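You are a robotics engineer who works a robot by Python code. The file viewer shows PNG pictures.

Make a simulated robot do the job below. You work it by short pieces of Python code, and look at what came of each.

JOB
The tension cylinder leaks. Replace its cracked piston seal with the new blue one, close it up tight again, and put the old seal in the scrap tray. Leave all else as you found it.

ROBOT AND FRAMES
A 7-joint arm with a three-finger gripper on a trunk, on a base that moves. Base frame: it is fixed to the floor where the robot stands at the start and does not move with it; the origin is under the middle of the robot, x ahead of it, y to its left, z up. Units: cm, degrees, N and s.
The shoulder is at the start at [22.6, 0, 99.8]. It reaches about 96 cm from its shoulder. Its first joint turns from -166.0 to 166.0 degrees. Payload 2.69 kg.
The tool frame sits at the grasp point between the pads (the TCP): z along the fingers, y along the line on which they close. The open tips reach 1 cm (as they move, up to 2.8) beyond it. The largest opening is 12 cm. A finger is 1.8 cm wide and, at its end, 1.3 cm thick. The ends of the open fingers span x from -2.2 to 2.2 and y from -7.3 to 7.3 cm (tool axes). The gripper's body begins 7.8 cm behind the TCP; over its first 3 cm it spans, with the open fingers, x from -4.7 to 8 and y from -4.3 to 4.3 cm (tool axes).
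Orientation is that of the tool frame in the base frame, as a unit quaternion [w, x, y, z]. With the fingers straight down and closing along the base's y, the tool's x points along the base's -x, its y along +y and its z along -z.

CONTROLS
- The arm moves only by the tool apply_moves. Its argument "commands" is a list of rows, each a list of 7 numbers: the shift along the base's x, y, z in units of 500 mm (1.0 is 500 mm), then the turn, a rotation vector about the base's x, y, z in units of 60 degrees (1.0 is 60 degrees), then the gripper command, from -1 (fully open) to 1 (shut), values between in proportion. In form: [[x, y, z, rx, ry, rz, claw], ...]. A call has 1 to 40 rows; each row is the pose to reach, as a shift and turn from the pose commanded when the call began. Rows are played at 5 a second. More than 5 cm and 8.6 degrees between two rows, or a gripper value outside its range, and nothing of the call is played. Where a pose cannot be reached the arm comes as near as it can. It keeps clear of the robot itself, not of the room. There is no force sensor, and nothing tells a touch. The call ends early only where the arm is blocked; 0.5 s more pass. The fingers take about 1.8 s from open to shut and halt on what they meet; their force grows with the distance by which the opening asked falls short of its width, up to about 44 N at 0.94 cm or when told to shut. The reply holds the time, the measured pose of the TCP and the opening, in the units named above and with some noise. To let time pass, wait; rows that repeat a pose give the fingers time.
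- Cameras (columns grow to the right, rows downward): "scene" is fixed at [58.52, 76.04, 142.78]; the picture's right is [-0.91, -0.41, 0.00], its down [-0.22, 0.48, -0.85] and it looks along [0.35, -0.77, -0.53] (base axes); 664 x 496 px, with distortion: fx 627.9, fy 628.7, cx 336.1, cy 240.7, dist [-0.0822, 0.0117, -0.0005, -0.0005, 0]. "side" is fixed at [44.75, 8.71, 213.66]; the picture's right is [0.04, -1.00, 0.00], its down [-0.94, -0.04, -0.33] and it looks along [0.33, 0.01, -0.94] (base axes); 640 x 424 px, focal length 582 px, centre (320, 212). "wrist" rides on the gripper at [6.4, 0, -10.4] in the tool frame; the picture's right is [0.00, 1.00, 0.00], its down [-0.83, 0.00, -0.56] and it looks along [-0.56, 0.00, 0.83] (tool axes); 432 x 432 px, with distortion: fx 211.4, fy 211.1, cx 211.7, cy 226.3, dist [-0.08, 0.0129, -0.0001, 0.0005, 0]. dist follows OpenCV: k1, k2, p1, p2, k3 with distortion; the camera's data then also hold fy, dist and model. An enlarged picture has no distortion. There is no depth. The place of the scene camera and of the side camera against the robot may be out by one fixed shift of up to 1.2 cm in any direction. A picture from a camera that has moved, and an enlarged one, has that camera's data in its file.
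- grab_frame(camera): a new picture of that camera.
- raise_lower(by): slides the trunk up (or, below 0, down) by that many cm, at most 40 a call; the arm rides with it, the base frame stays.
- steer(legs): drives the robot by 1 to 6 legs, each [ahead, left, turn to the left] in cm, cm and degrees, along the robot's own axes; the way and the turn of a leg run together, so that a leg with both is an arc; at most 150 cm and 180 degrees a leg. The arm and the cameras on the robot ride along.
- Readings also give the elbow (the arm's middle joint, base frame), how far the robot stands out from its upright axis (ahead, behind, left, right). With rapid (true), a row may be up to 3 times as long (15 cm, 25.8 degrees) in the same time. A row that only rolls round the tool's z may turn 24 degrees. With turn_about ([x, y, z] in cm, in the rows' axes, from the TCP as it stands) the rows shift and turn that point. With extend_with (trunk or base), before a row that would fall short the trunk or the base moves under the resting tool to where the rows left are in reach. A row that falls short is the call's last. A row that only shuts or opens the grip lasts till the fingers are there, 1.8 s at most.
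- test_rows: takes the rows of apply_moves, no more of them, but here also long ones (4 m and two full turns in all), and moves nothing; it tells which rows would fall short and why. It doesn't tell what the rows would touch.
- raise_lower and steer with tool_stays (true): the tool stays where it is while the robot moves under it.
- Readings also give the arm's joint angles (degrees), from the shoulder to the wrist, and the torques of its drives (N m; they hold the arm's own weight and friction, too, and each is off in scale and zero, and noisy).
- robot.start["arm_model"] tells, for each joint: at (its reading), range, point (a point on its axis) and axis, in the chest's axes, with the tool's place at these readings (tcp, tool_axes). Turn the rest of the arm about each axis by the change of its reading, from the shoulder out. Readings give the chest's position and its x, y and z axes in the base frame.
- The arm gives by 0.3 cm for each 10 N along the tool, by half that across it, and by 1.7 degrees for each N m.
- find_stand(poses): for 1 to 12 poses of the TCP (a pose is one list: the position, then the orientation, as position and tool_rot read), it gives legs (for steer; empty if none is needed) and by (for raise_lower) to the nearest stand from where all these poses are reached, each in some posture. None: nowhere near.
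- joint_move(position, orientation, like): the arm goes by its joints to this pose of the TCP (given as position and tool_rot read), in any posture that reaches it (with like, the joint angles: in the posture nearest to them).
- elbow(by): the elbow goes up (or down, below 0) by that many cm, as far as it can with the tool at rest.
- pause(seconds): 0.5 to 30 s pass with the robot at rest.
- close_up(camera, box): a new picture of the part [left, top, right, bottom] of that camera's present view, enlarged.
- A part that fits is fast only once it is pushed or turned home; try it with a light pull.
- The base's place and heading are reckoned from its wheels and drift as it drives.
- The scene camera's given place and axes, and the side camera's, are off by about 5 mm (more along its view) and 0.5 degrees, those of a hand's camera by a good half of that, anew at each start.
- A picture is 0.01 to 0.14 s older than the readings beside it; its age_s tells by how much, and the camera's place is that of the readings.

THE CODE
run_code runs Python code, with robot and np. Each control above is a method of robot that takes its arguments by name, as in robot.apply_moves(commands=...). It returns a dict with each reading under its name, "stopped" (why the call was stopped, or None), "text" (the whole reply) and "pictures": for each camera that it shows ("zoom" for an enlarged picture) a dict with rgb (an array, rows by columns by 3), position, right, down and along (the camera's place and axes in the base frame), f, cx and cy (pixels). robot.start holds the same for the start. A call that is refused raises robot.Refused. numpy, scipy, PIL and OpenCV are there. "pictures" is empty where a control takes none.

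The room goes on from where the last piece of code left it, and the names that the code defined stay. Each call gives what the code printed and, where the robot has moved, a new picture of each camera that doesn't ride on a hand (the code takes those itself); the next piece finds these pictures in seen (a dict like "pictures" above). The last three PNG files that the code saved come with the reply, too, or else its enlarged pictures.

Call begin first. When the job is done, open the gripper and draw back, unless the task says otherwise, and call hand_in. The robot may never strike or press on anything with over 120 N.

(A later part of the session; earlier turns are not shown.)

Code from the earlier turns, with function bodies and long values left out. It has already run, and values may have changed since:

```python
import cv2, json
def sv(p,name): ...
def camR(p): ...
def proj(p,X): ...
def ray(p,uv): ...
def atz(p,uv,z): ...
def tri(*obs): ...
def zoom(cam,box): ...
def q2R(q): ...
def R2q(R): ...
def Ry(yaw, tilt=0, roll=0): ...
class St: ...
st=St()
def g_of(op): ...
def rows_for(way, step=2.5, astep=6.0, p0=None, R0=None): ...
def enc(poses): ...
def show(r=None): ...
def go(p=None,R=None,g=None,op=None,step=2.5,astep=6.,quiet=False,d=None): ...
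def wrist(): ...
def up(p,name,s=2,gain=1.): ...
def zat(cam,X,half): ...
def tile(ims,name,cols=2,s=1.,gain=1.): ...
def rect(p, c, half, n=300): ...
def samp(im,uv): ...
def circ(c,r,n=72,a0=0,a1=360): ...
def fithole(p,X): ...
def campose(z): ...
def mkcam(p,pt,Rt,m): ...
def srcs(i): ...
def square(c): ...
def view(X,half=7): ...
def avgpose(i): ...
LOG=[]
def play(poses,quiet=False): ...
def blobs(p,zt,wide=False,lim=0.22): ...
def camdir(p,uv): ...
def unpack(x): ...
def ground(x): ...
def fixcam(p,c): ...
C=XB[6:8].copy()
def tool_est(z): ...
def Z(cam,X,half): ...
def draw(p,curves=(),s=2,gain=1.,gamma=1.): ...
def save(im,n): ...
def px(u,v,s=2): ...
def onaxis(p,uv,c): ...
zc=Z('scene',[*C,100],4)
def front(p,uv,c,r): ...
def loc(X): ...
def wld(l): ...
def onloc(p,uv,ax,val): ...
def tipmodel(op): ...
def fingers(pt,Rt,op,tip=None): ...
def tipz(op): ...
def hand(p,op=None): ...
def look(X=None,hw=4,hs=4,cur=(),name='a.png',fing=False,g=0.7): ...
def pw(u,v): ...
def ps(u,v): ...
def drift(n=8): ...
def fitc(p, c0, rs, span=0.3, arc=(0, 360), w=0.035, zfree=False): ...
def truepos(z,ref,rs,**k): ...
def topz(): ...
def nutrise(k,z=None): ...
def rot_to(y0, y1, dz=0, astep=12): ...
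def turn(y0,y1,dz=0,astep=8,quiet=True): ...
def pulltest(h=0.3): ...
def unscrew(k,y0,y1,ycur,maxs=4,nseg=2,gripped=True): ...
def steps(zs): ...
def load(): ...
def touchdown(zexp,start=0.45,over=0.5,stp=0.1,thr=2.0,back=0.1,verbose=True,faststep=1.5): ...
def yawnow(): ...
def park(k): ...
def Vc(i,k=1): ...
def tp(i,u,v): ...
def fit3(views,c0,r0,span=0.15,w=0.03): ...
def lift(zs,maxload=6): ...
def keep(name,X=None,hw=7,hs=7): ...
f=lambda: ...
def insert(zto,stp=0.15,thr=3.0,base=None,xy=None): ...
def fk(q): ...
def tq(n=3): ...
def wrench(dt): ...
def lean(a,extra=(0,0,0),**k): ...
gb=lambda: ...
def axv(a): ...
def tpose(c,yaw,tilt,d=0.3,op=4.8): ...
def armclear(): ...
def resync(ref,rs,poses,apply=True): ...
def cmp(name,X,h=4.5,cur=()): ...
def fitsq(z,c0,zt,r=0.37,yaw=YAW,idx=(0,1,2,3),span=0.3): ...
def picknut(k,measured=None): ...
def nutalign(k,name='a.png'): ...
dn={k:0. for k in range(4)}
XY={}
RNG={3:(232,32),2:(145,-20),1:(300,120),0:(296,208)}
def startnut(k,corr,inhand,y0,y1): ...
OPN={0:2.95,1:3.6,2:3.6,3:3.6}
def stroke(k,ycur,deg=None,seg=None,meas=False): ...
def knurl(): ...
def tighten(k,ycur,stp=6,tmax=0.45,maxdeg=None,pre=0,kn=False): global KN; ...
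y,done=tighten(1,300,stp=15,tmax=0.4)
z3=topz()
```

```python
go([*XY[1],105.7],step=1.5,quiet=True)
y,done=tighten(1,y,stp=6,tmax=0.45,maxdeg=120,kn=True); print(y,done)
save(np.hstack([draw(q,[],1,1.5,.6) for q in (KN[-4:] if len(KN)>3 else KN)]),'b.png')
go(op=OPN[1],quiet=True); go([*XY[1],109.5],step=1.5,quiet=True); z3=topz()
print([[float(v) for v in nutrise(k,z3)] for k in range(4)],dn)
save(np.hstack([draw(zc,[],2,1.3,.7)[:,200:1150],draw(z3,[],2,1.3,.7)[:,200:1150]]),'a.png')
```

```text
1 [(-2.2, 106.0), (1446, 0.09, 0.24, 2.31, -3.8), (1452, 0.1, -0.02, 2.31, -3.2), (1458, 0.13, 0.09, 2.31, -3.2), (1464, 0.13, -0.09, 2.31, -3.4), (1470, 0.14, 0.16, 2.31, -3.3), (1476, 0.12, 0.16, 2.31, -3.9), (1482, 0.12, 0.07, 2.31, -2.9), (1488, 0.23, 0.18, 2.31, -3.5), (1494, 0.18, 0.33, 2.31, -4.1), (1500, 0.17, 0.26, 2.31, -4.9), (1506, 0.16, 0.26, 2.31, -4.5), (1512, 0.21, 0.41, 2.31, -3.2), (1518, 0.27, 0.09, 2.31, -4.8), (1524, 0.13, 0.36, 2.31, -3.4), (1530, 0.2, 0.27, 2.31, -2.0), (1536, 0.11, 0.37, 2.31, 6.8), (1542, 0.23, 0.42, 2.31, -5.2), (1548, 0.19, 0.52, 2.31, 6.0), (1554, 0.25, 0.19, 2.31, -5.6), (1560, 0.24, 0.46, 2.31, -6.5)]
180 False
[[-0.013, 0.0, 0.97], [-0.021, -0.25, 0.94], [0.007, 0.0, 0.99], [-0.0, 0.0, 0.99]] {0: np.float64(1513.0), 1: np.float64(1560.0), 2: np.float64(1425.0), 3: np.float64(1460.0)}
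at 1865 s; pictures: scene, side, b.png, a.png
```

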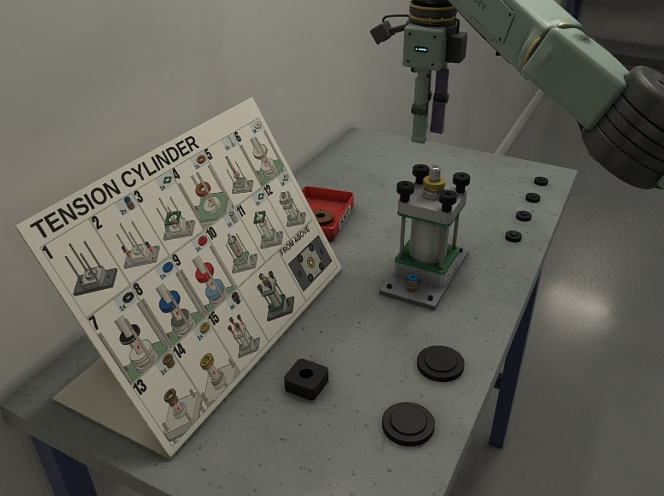

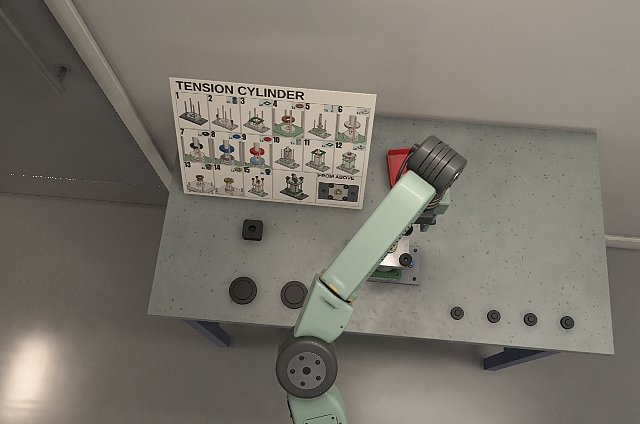

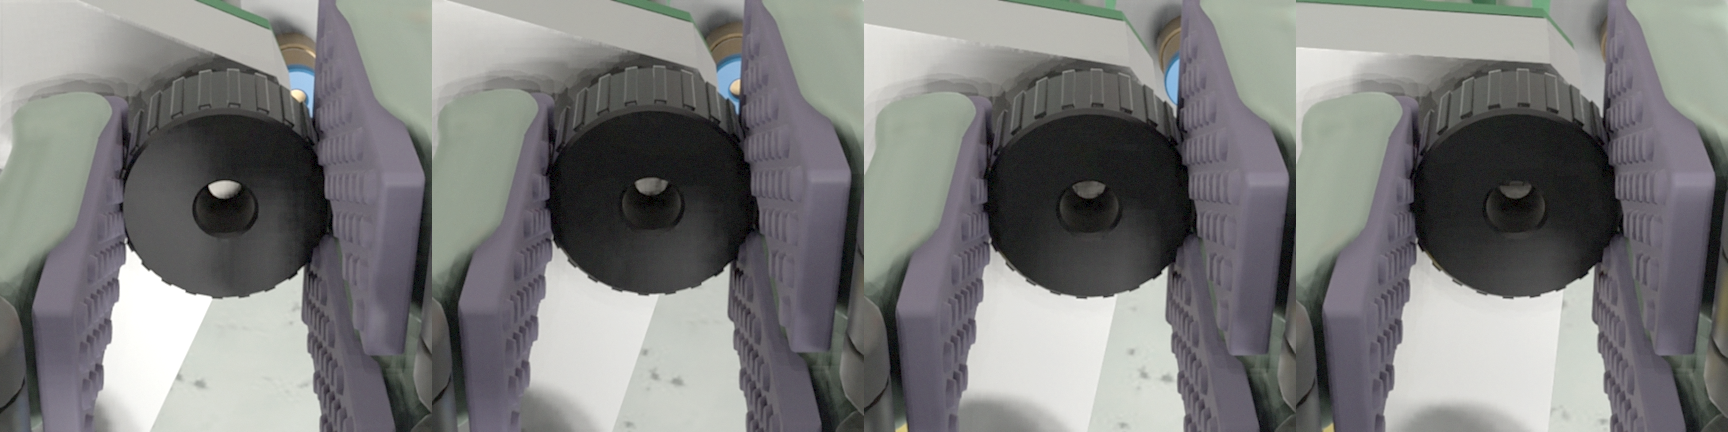

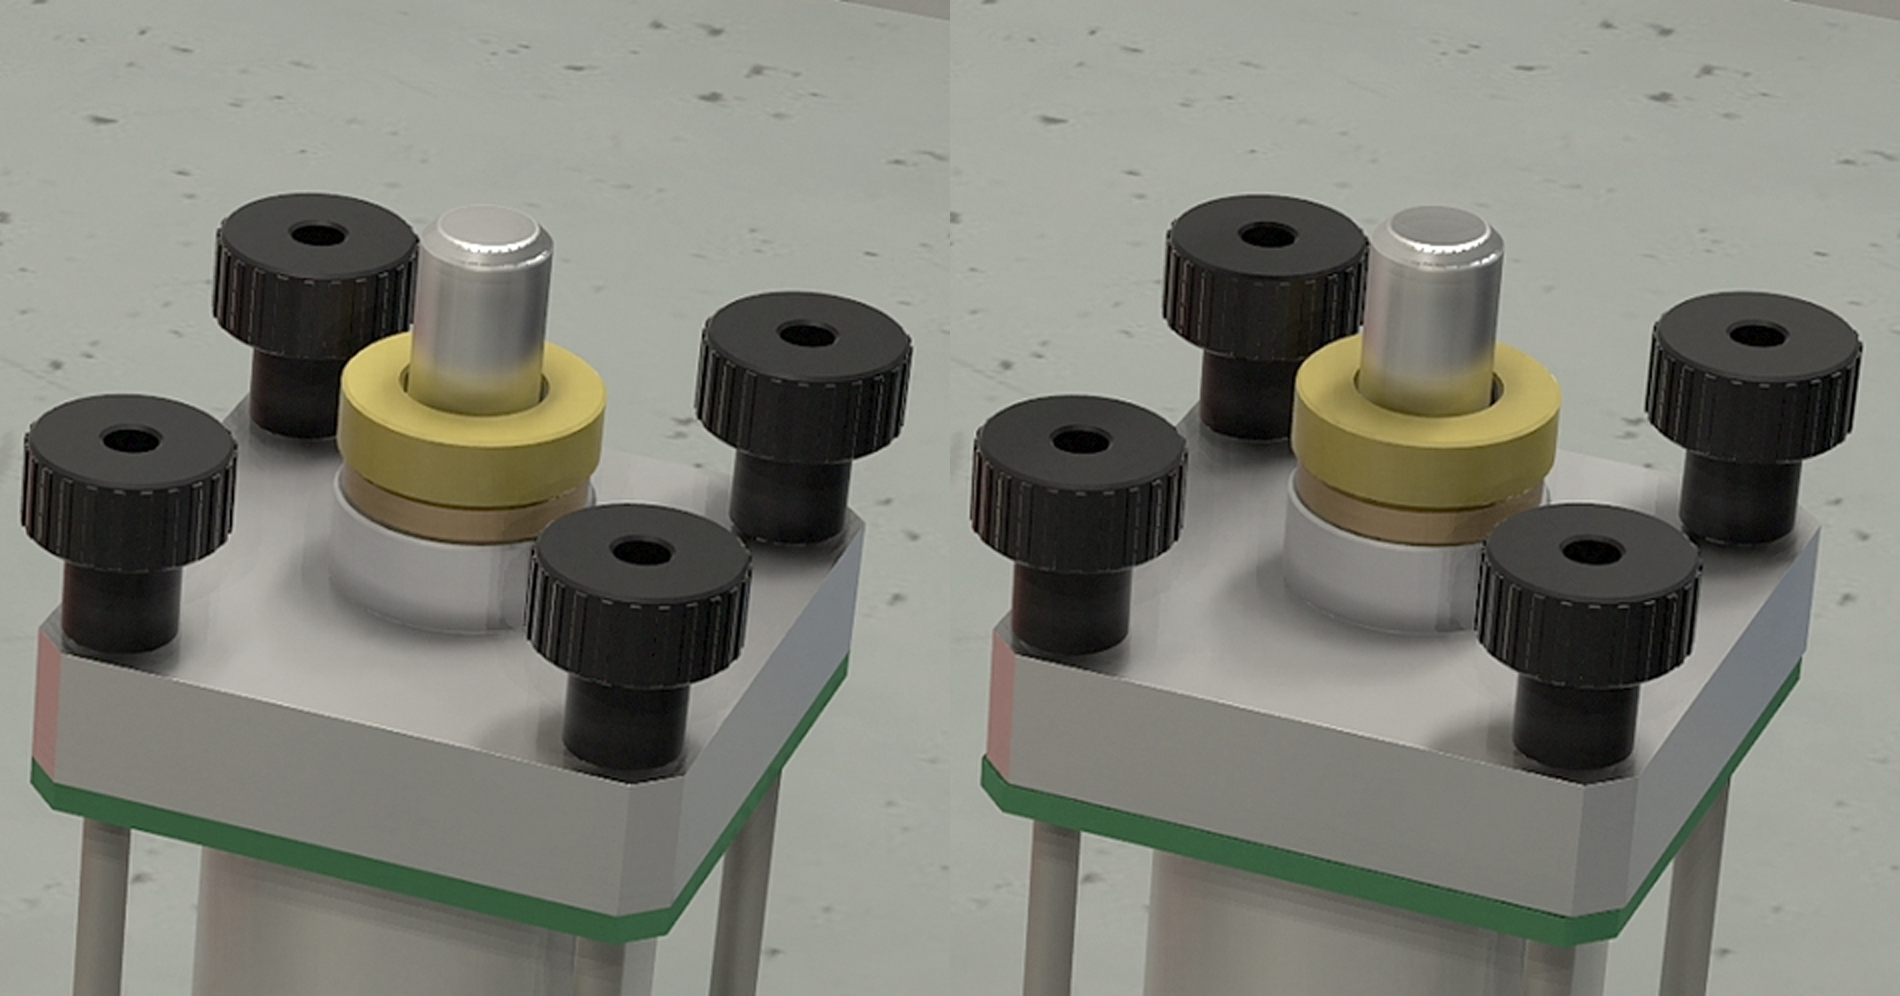

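```python
def visit(k,ycur,**kw):
    y0=RNG[k][0]
    mid=min(max(ycur,60),230); 
    if abs(mid-ycur)>1: turn(ycur,mid,astep=20)
    go([*XY[k],109.5],op=OPN[k],quiet=True); turn(mid,y0,astep=20); go([*XY[k],105.7],step=1.5,quiet=True)
    y,done=tighten(k,y0,**kw)
    go(op=OPN[k],quiet=True); go([*XY[k],109.5],step=1.5,quiet=True); z3=topz()
    print([float(nutrise(j,z3)[0]) for j in range(4)],done); return y
y=visit(2,y,stp=10,tmax=0.4,maxdeg=130)
y=visit(3,y,stp=10,tmax=0.4,maxdeg=110)
y=visit(0,y,stp=8,tmax=0.4,maxdeg=64)
z3=topz(); save(np.hstack([draw(zc,[],2,1.3,.7)[:,200:1150],draw(z3,[],2,1.3,.7)[:,200:1150]]),'a.png')
```

```text
2 [(1435, 0.15, 0.48, 2.32), (1445, 0.12, 0.23, 2.32), (1455, 0.18, 0.32, 2.32), (1465, 0.19, 0.37, 2.32), (1475, 0.23, 0.59, 2.32), (1485, 0.23, 0.22, 2.32), (1495, 0.19, 0.62, 2.32), (1505, 0.14, 0.09, 2.32), (1515, 0.22, 0.13, 2.32), (1525, 0.19, 0.18, 2.32), (1535, 0.26, 0.75, 2.32), (1545, 0.25, 0.07, 2.32), (1555, 0.23, 0.4, 2.32)]
[-0.02, -0.021, -0.013, -0.007] False
3 [(1470, 0.36, 0.71, 2.32), (1480, 0.37, 0.41, 2.32), (1490, 0.34, 0.73, 2.32), (1500, 0.27, 0.63, 2.32), (1510, 0.31, 0.41, 2.32), (1520, 0.65, 0.89, 2.32)]
[-0.013, -0.021, -0.013, -0.007] True
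0 [(1521, 0.14, 0.48, 2.31), (1529, 0.2, 0.3, 2.31), (1537, 0.19, 0.11, 2.31), (1545, 0.17, 0.32, 2.31), (1553, 0.19, 0.35, 2.31), (1561, 0.09, 0.4, 2.31), (1569, 0.27, 0.51, 2.31), (1577, 0.36, 0.62, 2.31)]
[-0.027, -0.021, -0.013, -0.0] False
at 1908 s; pictures: scene, side, a.png
```

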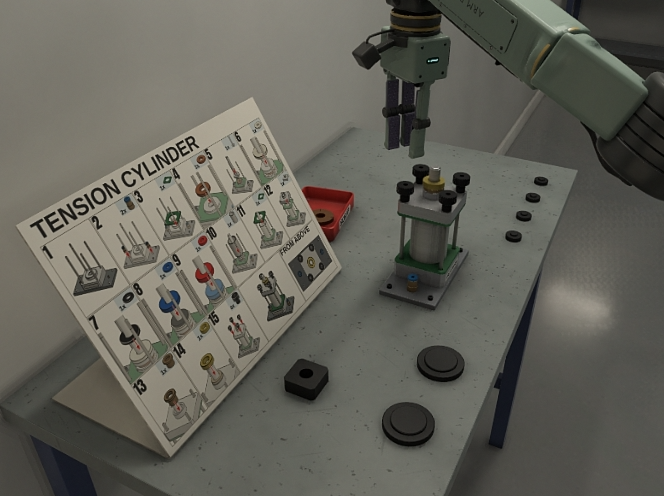

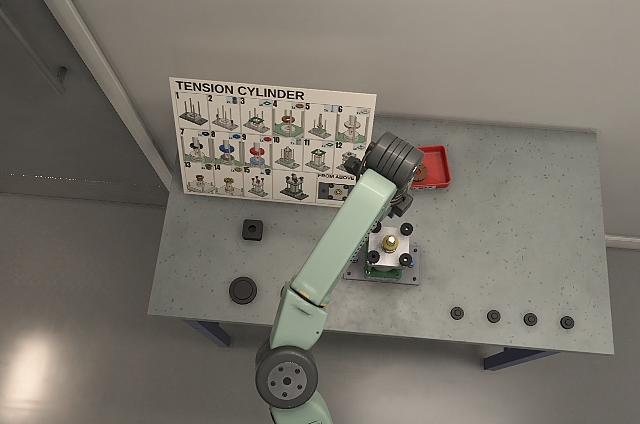

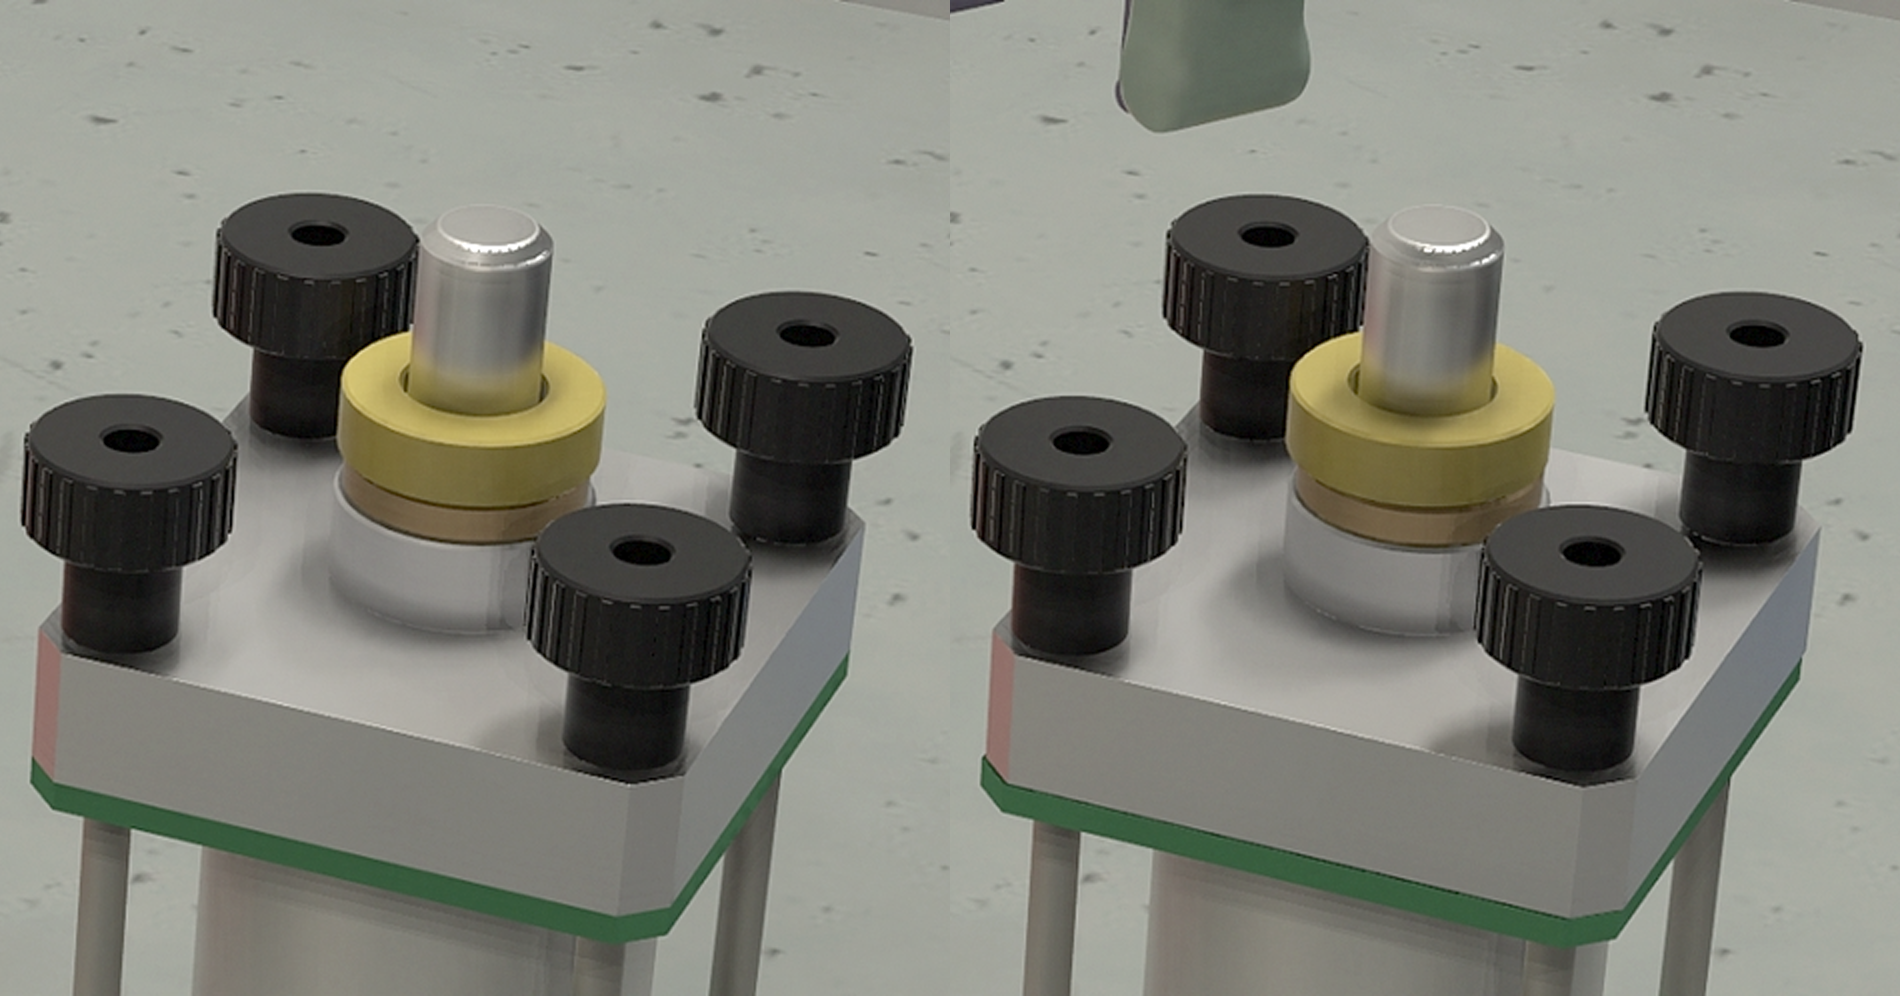

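```python
OPN={k:3.0 for k in range(4)}
y=visit(1,y,stp=6,tmax=0.35,maxdeg=30)
y=visit(2,y,stp=6,tmax=0.35,maxdeg=30)
go([C[0]-0.04,C[1],109.5],132,op=3.5,quiet=True); go([st.p[0],st.p[1],107],quiet=True)
z=Z('wrist',[*C,101],4); zs_=Z('scene',[*C,101],2.5)
c1,s1=fitc(z,[*C,101.5],[(1.5,0)]); c2,s2=fitc(z,[*C,103.66],[(0.55,0)]); print(c1,s1,c2,s2)
save(np.hstack([draw(z,[circ(c1,1.5,36)],2,1.3,.7),draw(zs_,[],2,1.3,.7)[60:924,200:1150]]),'a.png')
```

```text
1 [(1566, 0.32, 0.5, 2.36), (1572, 0.33, 0.71, 2.36), (1578, 0.36, 0.59, 2.36)]
[-0.027, -0.021, -0.013, -0.007] True
2 [(1561, 0.1, 0.29, 2.31), (1567, 0.23, 0.23, 2.31), (1573, 0.29, 0.54, 2.31), (1579, 0.37, 0.59, 2.31)]
[-0.027, -0.021, -0.02, -0.007] True
[ 78.174  -4.546 101.5  ] 0.34604496 [ 78.25   -4.472 103.66 ] 0.45726404
at 1931 s; pictures: scene, side, a.png
```

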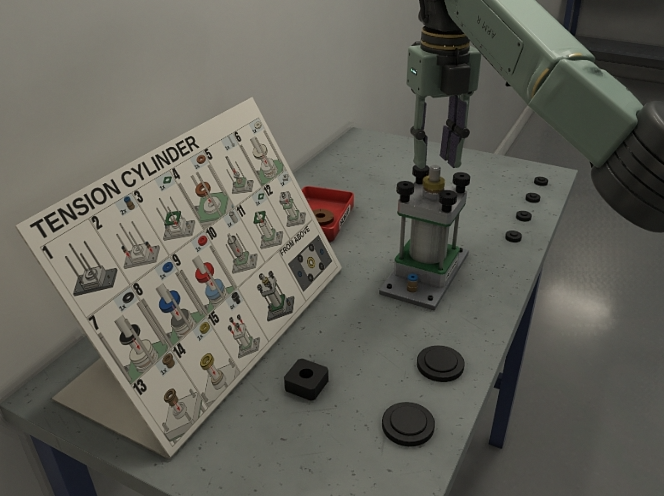

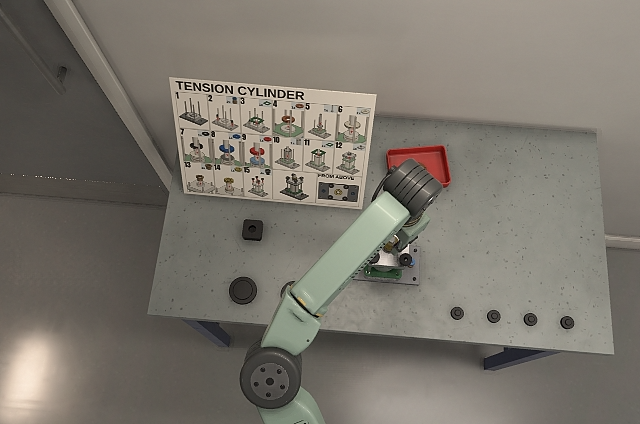

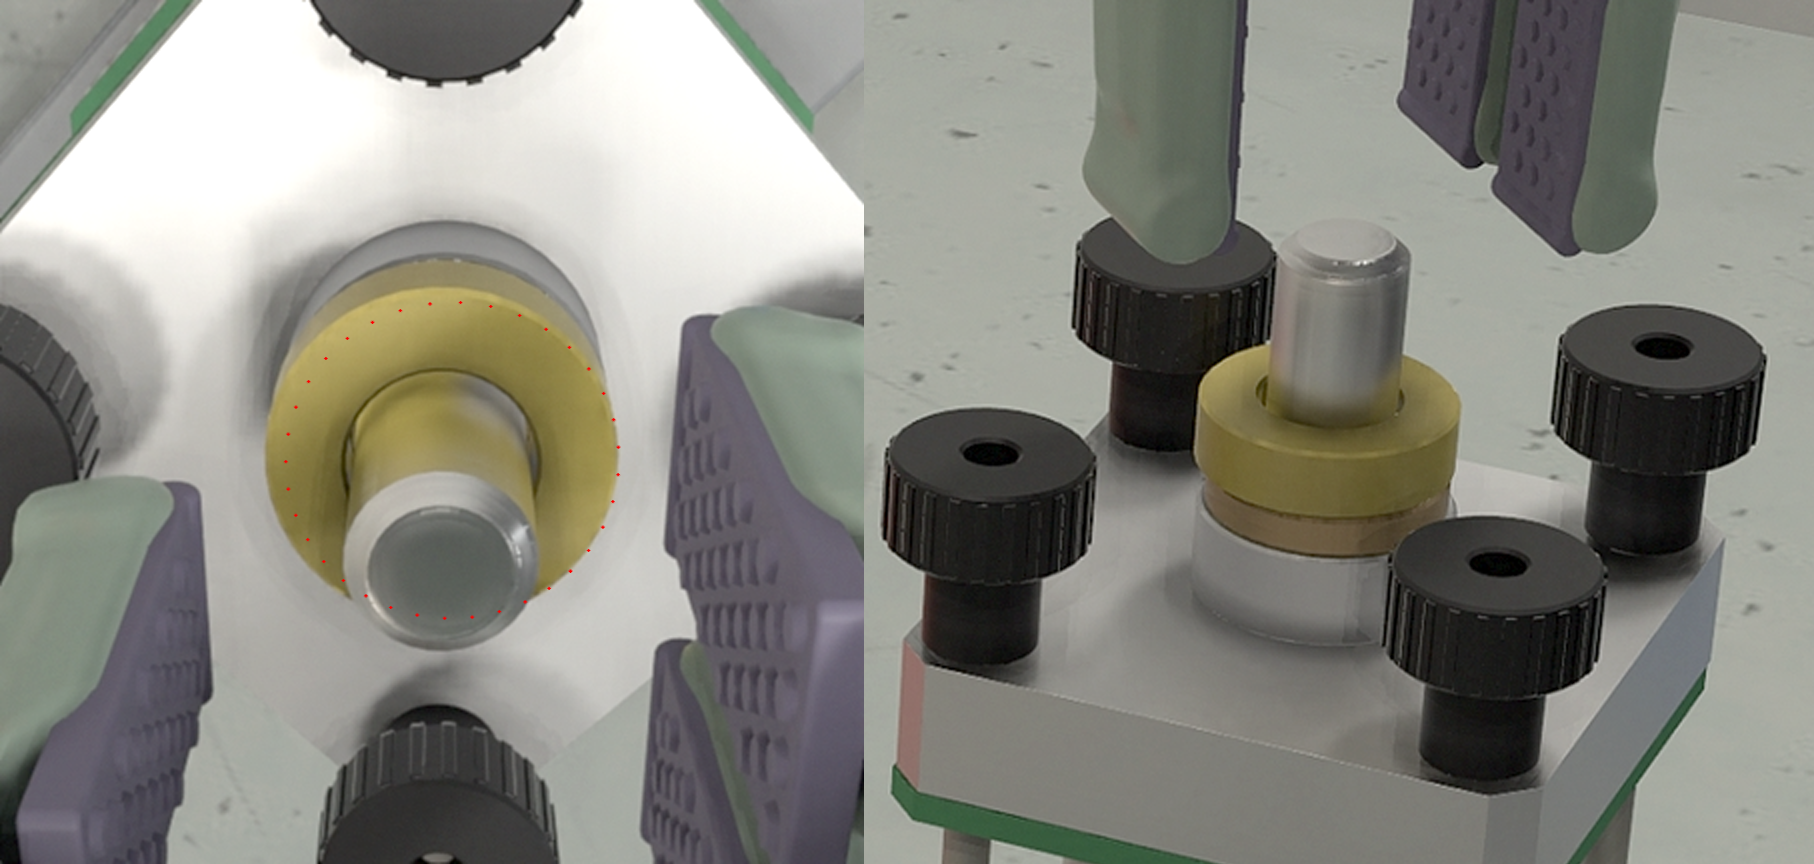

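```python
def presswiper(F=12.5):
    go([C[0]-0.08,C[1],106],op=2.0,quiet=True); go([st.p[0],st.p[1],105],step=1,quiet=True)
    b0=(lambda t:t[1]-t[2])(tq(3)); tr=[]; zz=105.0
    while zz>103.3:
        zz-=0.15; go([st.p[0],st.p[1],zz],quiet=True); tr.append((round(zz,2),round(float(load()-b0),1),round(float(LOG[-1][1][2]),2)))
        if load()<b0-F: break
    print(tr); tq(1); z2=topz()
    go([st.p[0],st.p[1],105.0],step=0.4,quiet=True); go([st.p[0],st.p[1],109],step=1.5,quiet=True); return b0,z2
zA=topz(); b0,z2=presswiper(); zB=topz()
crop=lambda q:draw(q,[],3,1.3,.7)[400:1000,760:1300]
save(np.hstack([crop(zc),crop(zA),crop(zB)]),'a.png'); save(draw(z2,[],2,1.3,.7),'b.png')
```

```text
[(104.85, -0.1, 0.07), (104.7, 0.2, -0.03), (104.55, -0.2, -0.02), (104.4, -1.1, 0.0), (104.25, -3.6, 0.16), (104.1, -5.2, 0.31), (103.95, -7.6, 0.45), (103.8, -8.2, 0.6), (103.65, -10.7, 0.79), (103.5, -13.5, 0.94)]
at 1941 s; pictures: scene, side, a.png, b.png
```

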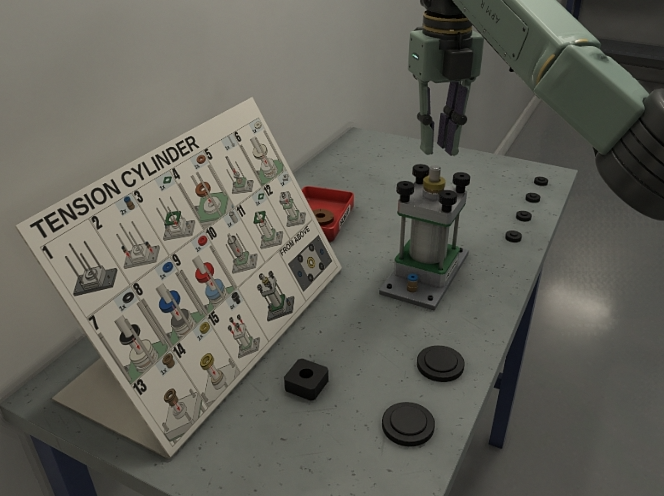

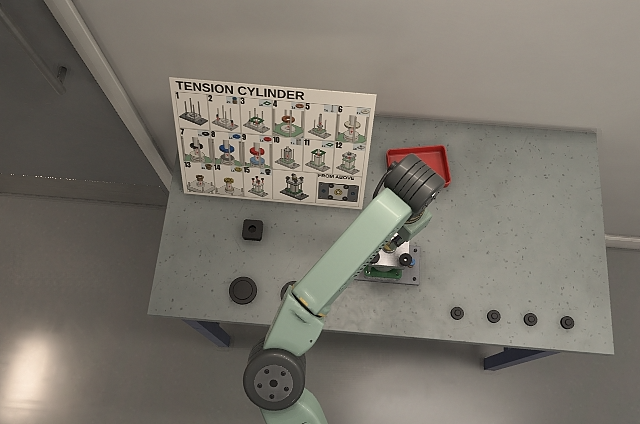

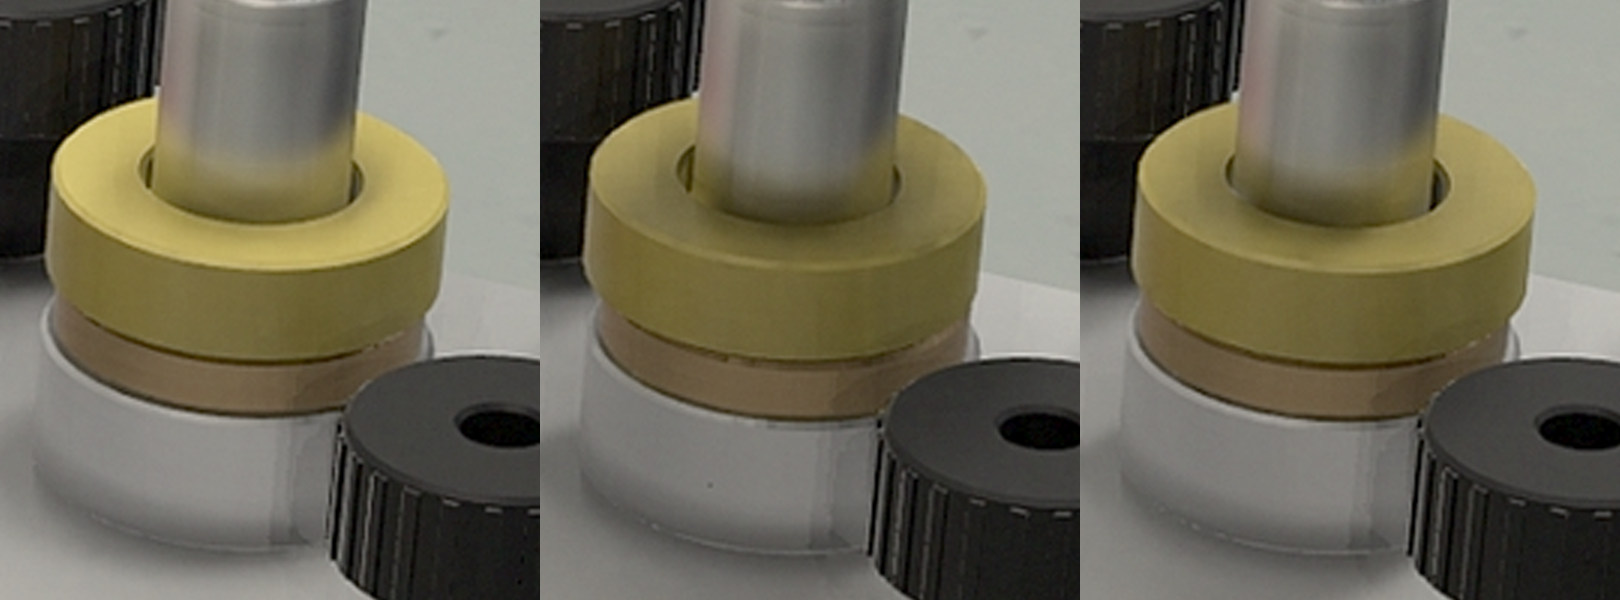

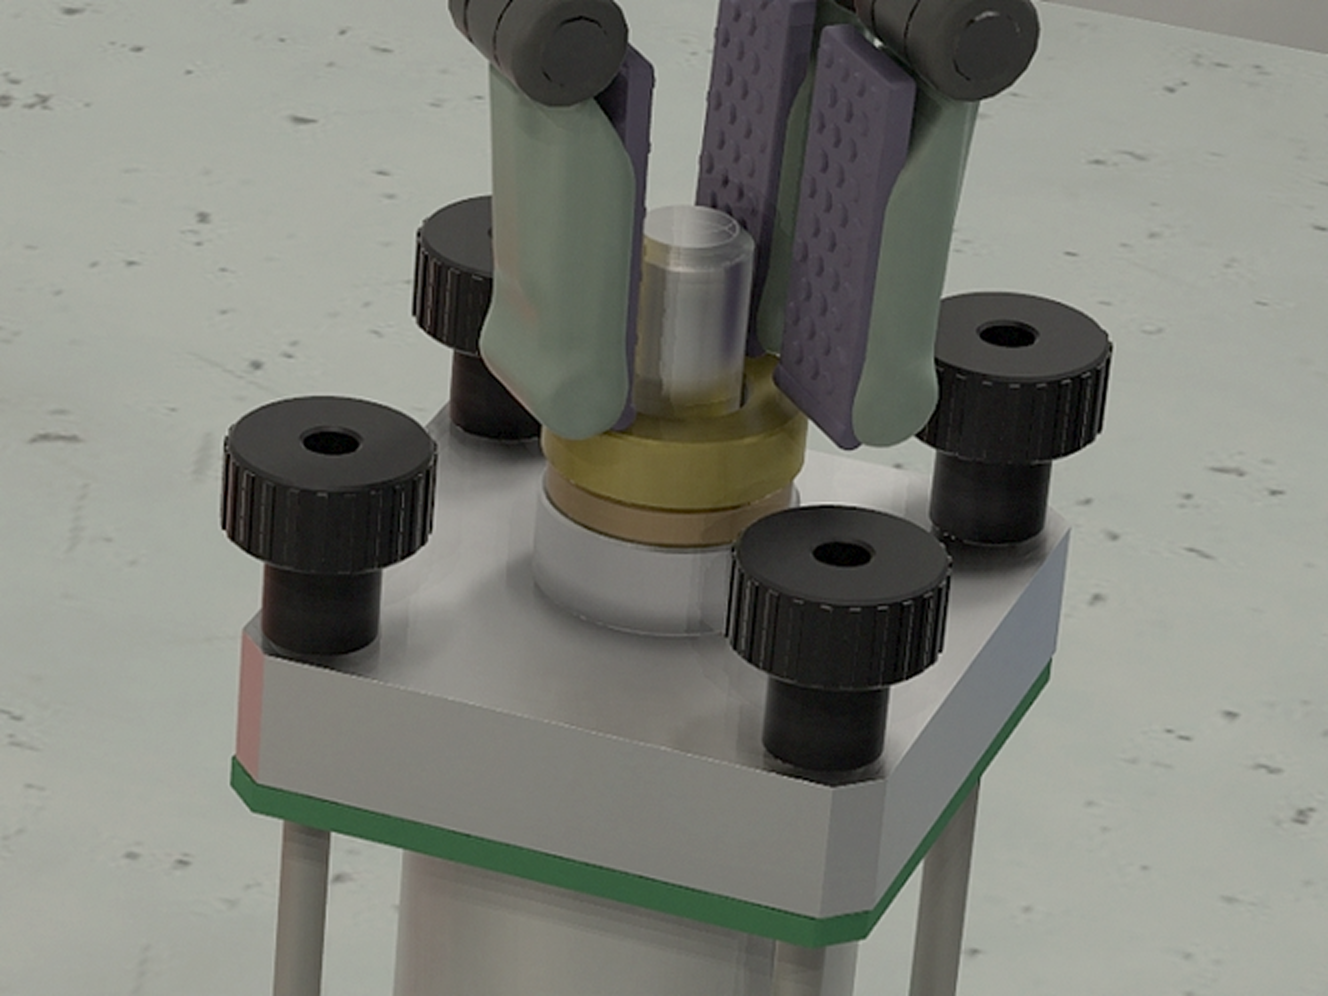

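```python
go([78.23,C[1],106],op=3.65,step=1.5,quiet=True)
z=Z('wrist',[*C,101.5],3.5); c1,s1=fitc(z,[78.26,C[1],101.48],[(1.58,0)],span=0.2); off=c1[:2]-z['tcp'][:2]; print(c1,s1,off)
save(draw(z,[circ(c1,1.58,36)],2,1.3,.7),'b.png')
if np.linalg.norm(off)<0.15:
    go(d=[*off,0],quiet=True); go([st.p[0],st.p[1],103.8],step=0.6,quiet=True); l0=(lambda t:t[1]-t[2])(tq(3)); print(l0,LOG[-1][1])
    go(op=2.75,quiet=True); l1=(lambda t:t[1]-t[2])(tq(3)); print(l1,st.last['opening']); zA=topz(); tr=[]
    for dz in (0.08,0.08):
        go(d=[0,0,dz],quiet=True); tr.append((round(float((lambda t:t[1]-t[2])(tq(3))-l1),1),round(float(LOG[-1][1][2]),2)))
    print(tr); zB=topz(); go([st.p[0],st.p[1],103.8],quiet=True); go(op=3.65,quiet=True); go([st.p[0],st.p[1],109],step=1,quiet=True); zD=topz()
    save(np.hstack([crop(zA),crop(zB),crop(zD)]),'a.png')
```

```text
[ 78.238  -4.396 101.48 ] 0.4978057 [-0.004  0.091]
28.300000000000004 [ 0.214 -0.049 -0.08 ]
28.753333333333334 3.11
[(-1.1, -0.14), (0.3, -0.22)]
at 1953 s; pictures: scene, side, b.png, a.png
```

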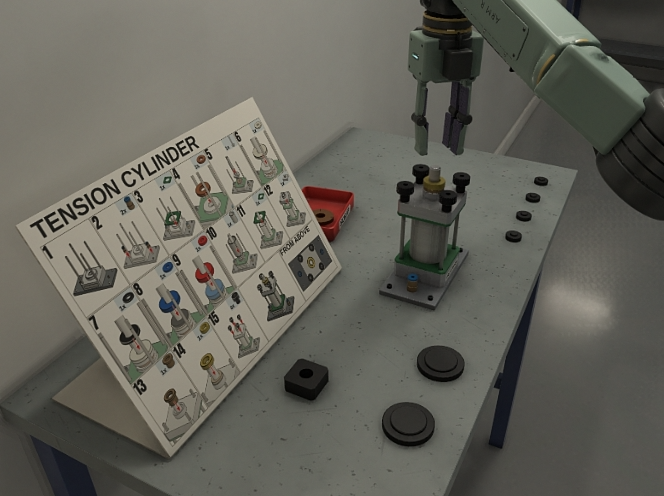

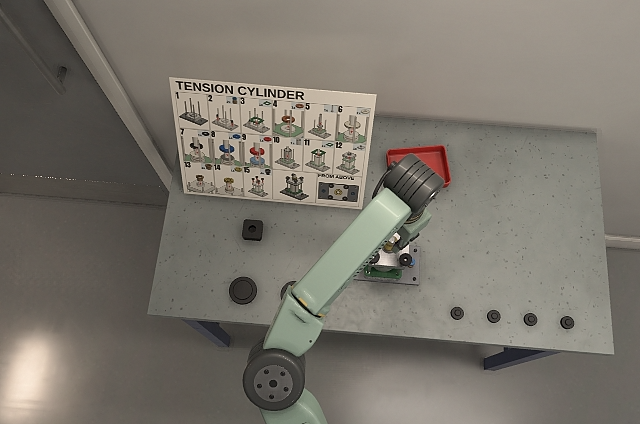

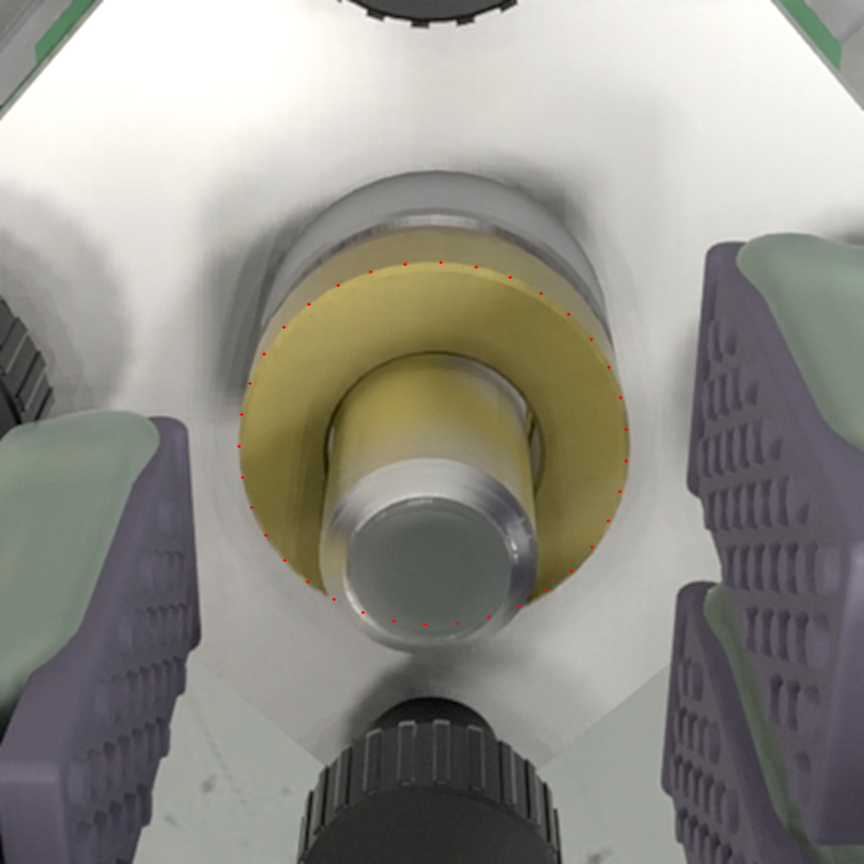

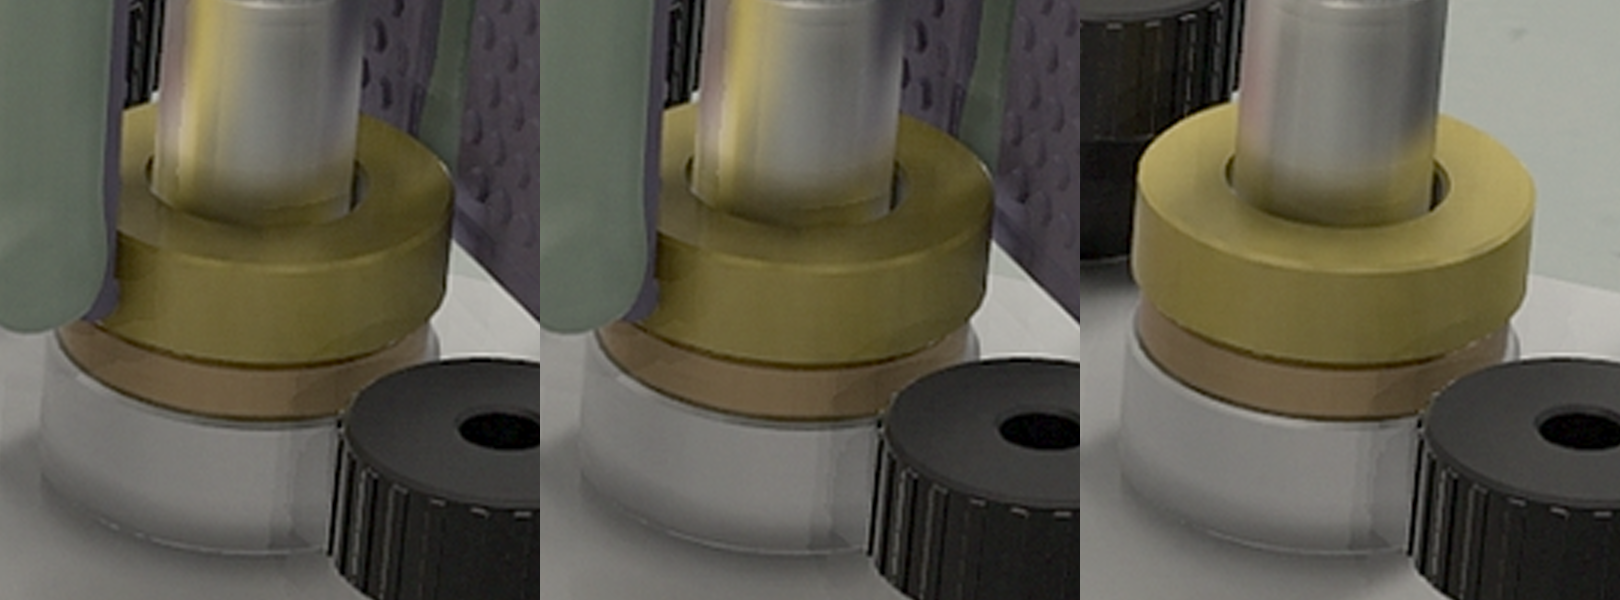

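```python
print(robot.start['position'],robot.start['tool_rot'],robot.start['opening'])
go([st.p[0],st.p[1],112],step=1.5,quiet=True); go([66,-5,114],90,quiet=True); go([56,-12,114],g=-1)
robot.pause(seconds=3)
z3=topz(); print([[float(v) for v in nutrise(k,z3)] for k in range(4)])
zf=Z('scene',[*C,94.5],11.5); zt=Z('side',[101.3,-12.9,86],8); zt2_=Z('scene',[101.3,-12.9,86],8)
save(np.hstack([draw(zf,[],2,1.2,.75)[:,250:1100],draw(z3,[],2,1.3,.7)[:,200:1150]]),'a.png')
A=draw(zt,[],1.4,1.2,.8); B_=draw(zt2_,[],1.4,1.2,.7); h_=min(A.shape[0],B_.shape[0]); save(np.hstack([A[:h_],B_[:h_]]),'b.png')
now=robot.grab_frame(camera='side')['pictures']['side']['rgb']; s0=robot.start['pictures']['side']['rgb']
save(cv2.resize(np.vstack([s0[60:370,130:630],now[60:370,130:630]]),None,fx=2.2,fy=2.2,interpolation=cv2.INTER_CUBIC),'c.png')
```

```text
[53.9, -19.77, 109.99] [0.0, 0.001, 1.0, 0.0] 12.0
!! near joint limit [-46.0, 115.6, 61.2, 91.5, 60.7, 115.2, 31.4]
t 1957.5 p [56.0, -11.93, 114.0] ypr [90.    0.08 -0.24] err [0.   0.07 0.  ] op 11.95 j [-45.7, 119.5, 55.3, 105.8, 49.8, 109.9, 13.1] tq [0.03, 11.97, -6.68, -4.5, -0.02, 0.2, 0.44] stop None
[[-0.027, 0.0, 1.0], [-0.021, 0.0, 0.99], [-0.02, 0.0, 0.99], [-0.007, 0.0, 0.99]]
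at 1960 s; pictures: scene, side, a.png, b.png, c.png
```

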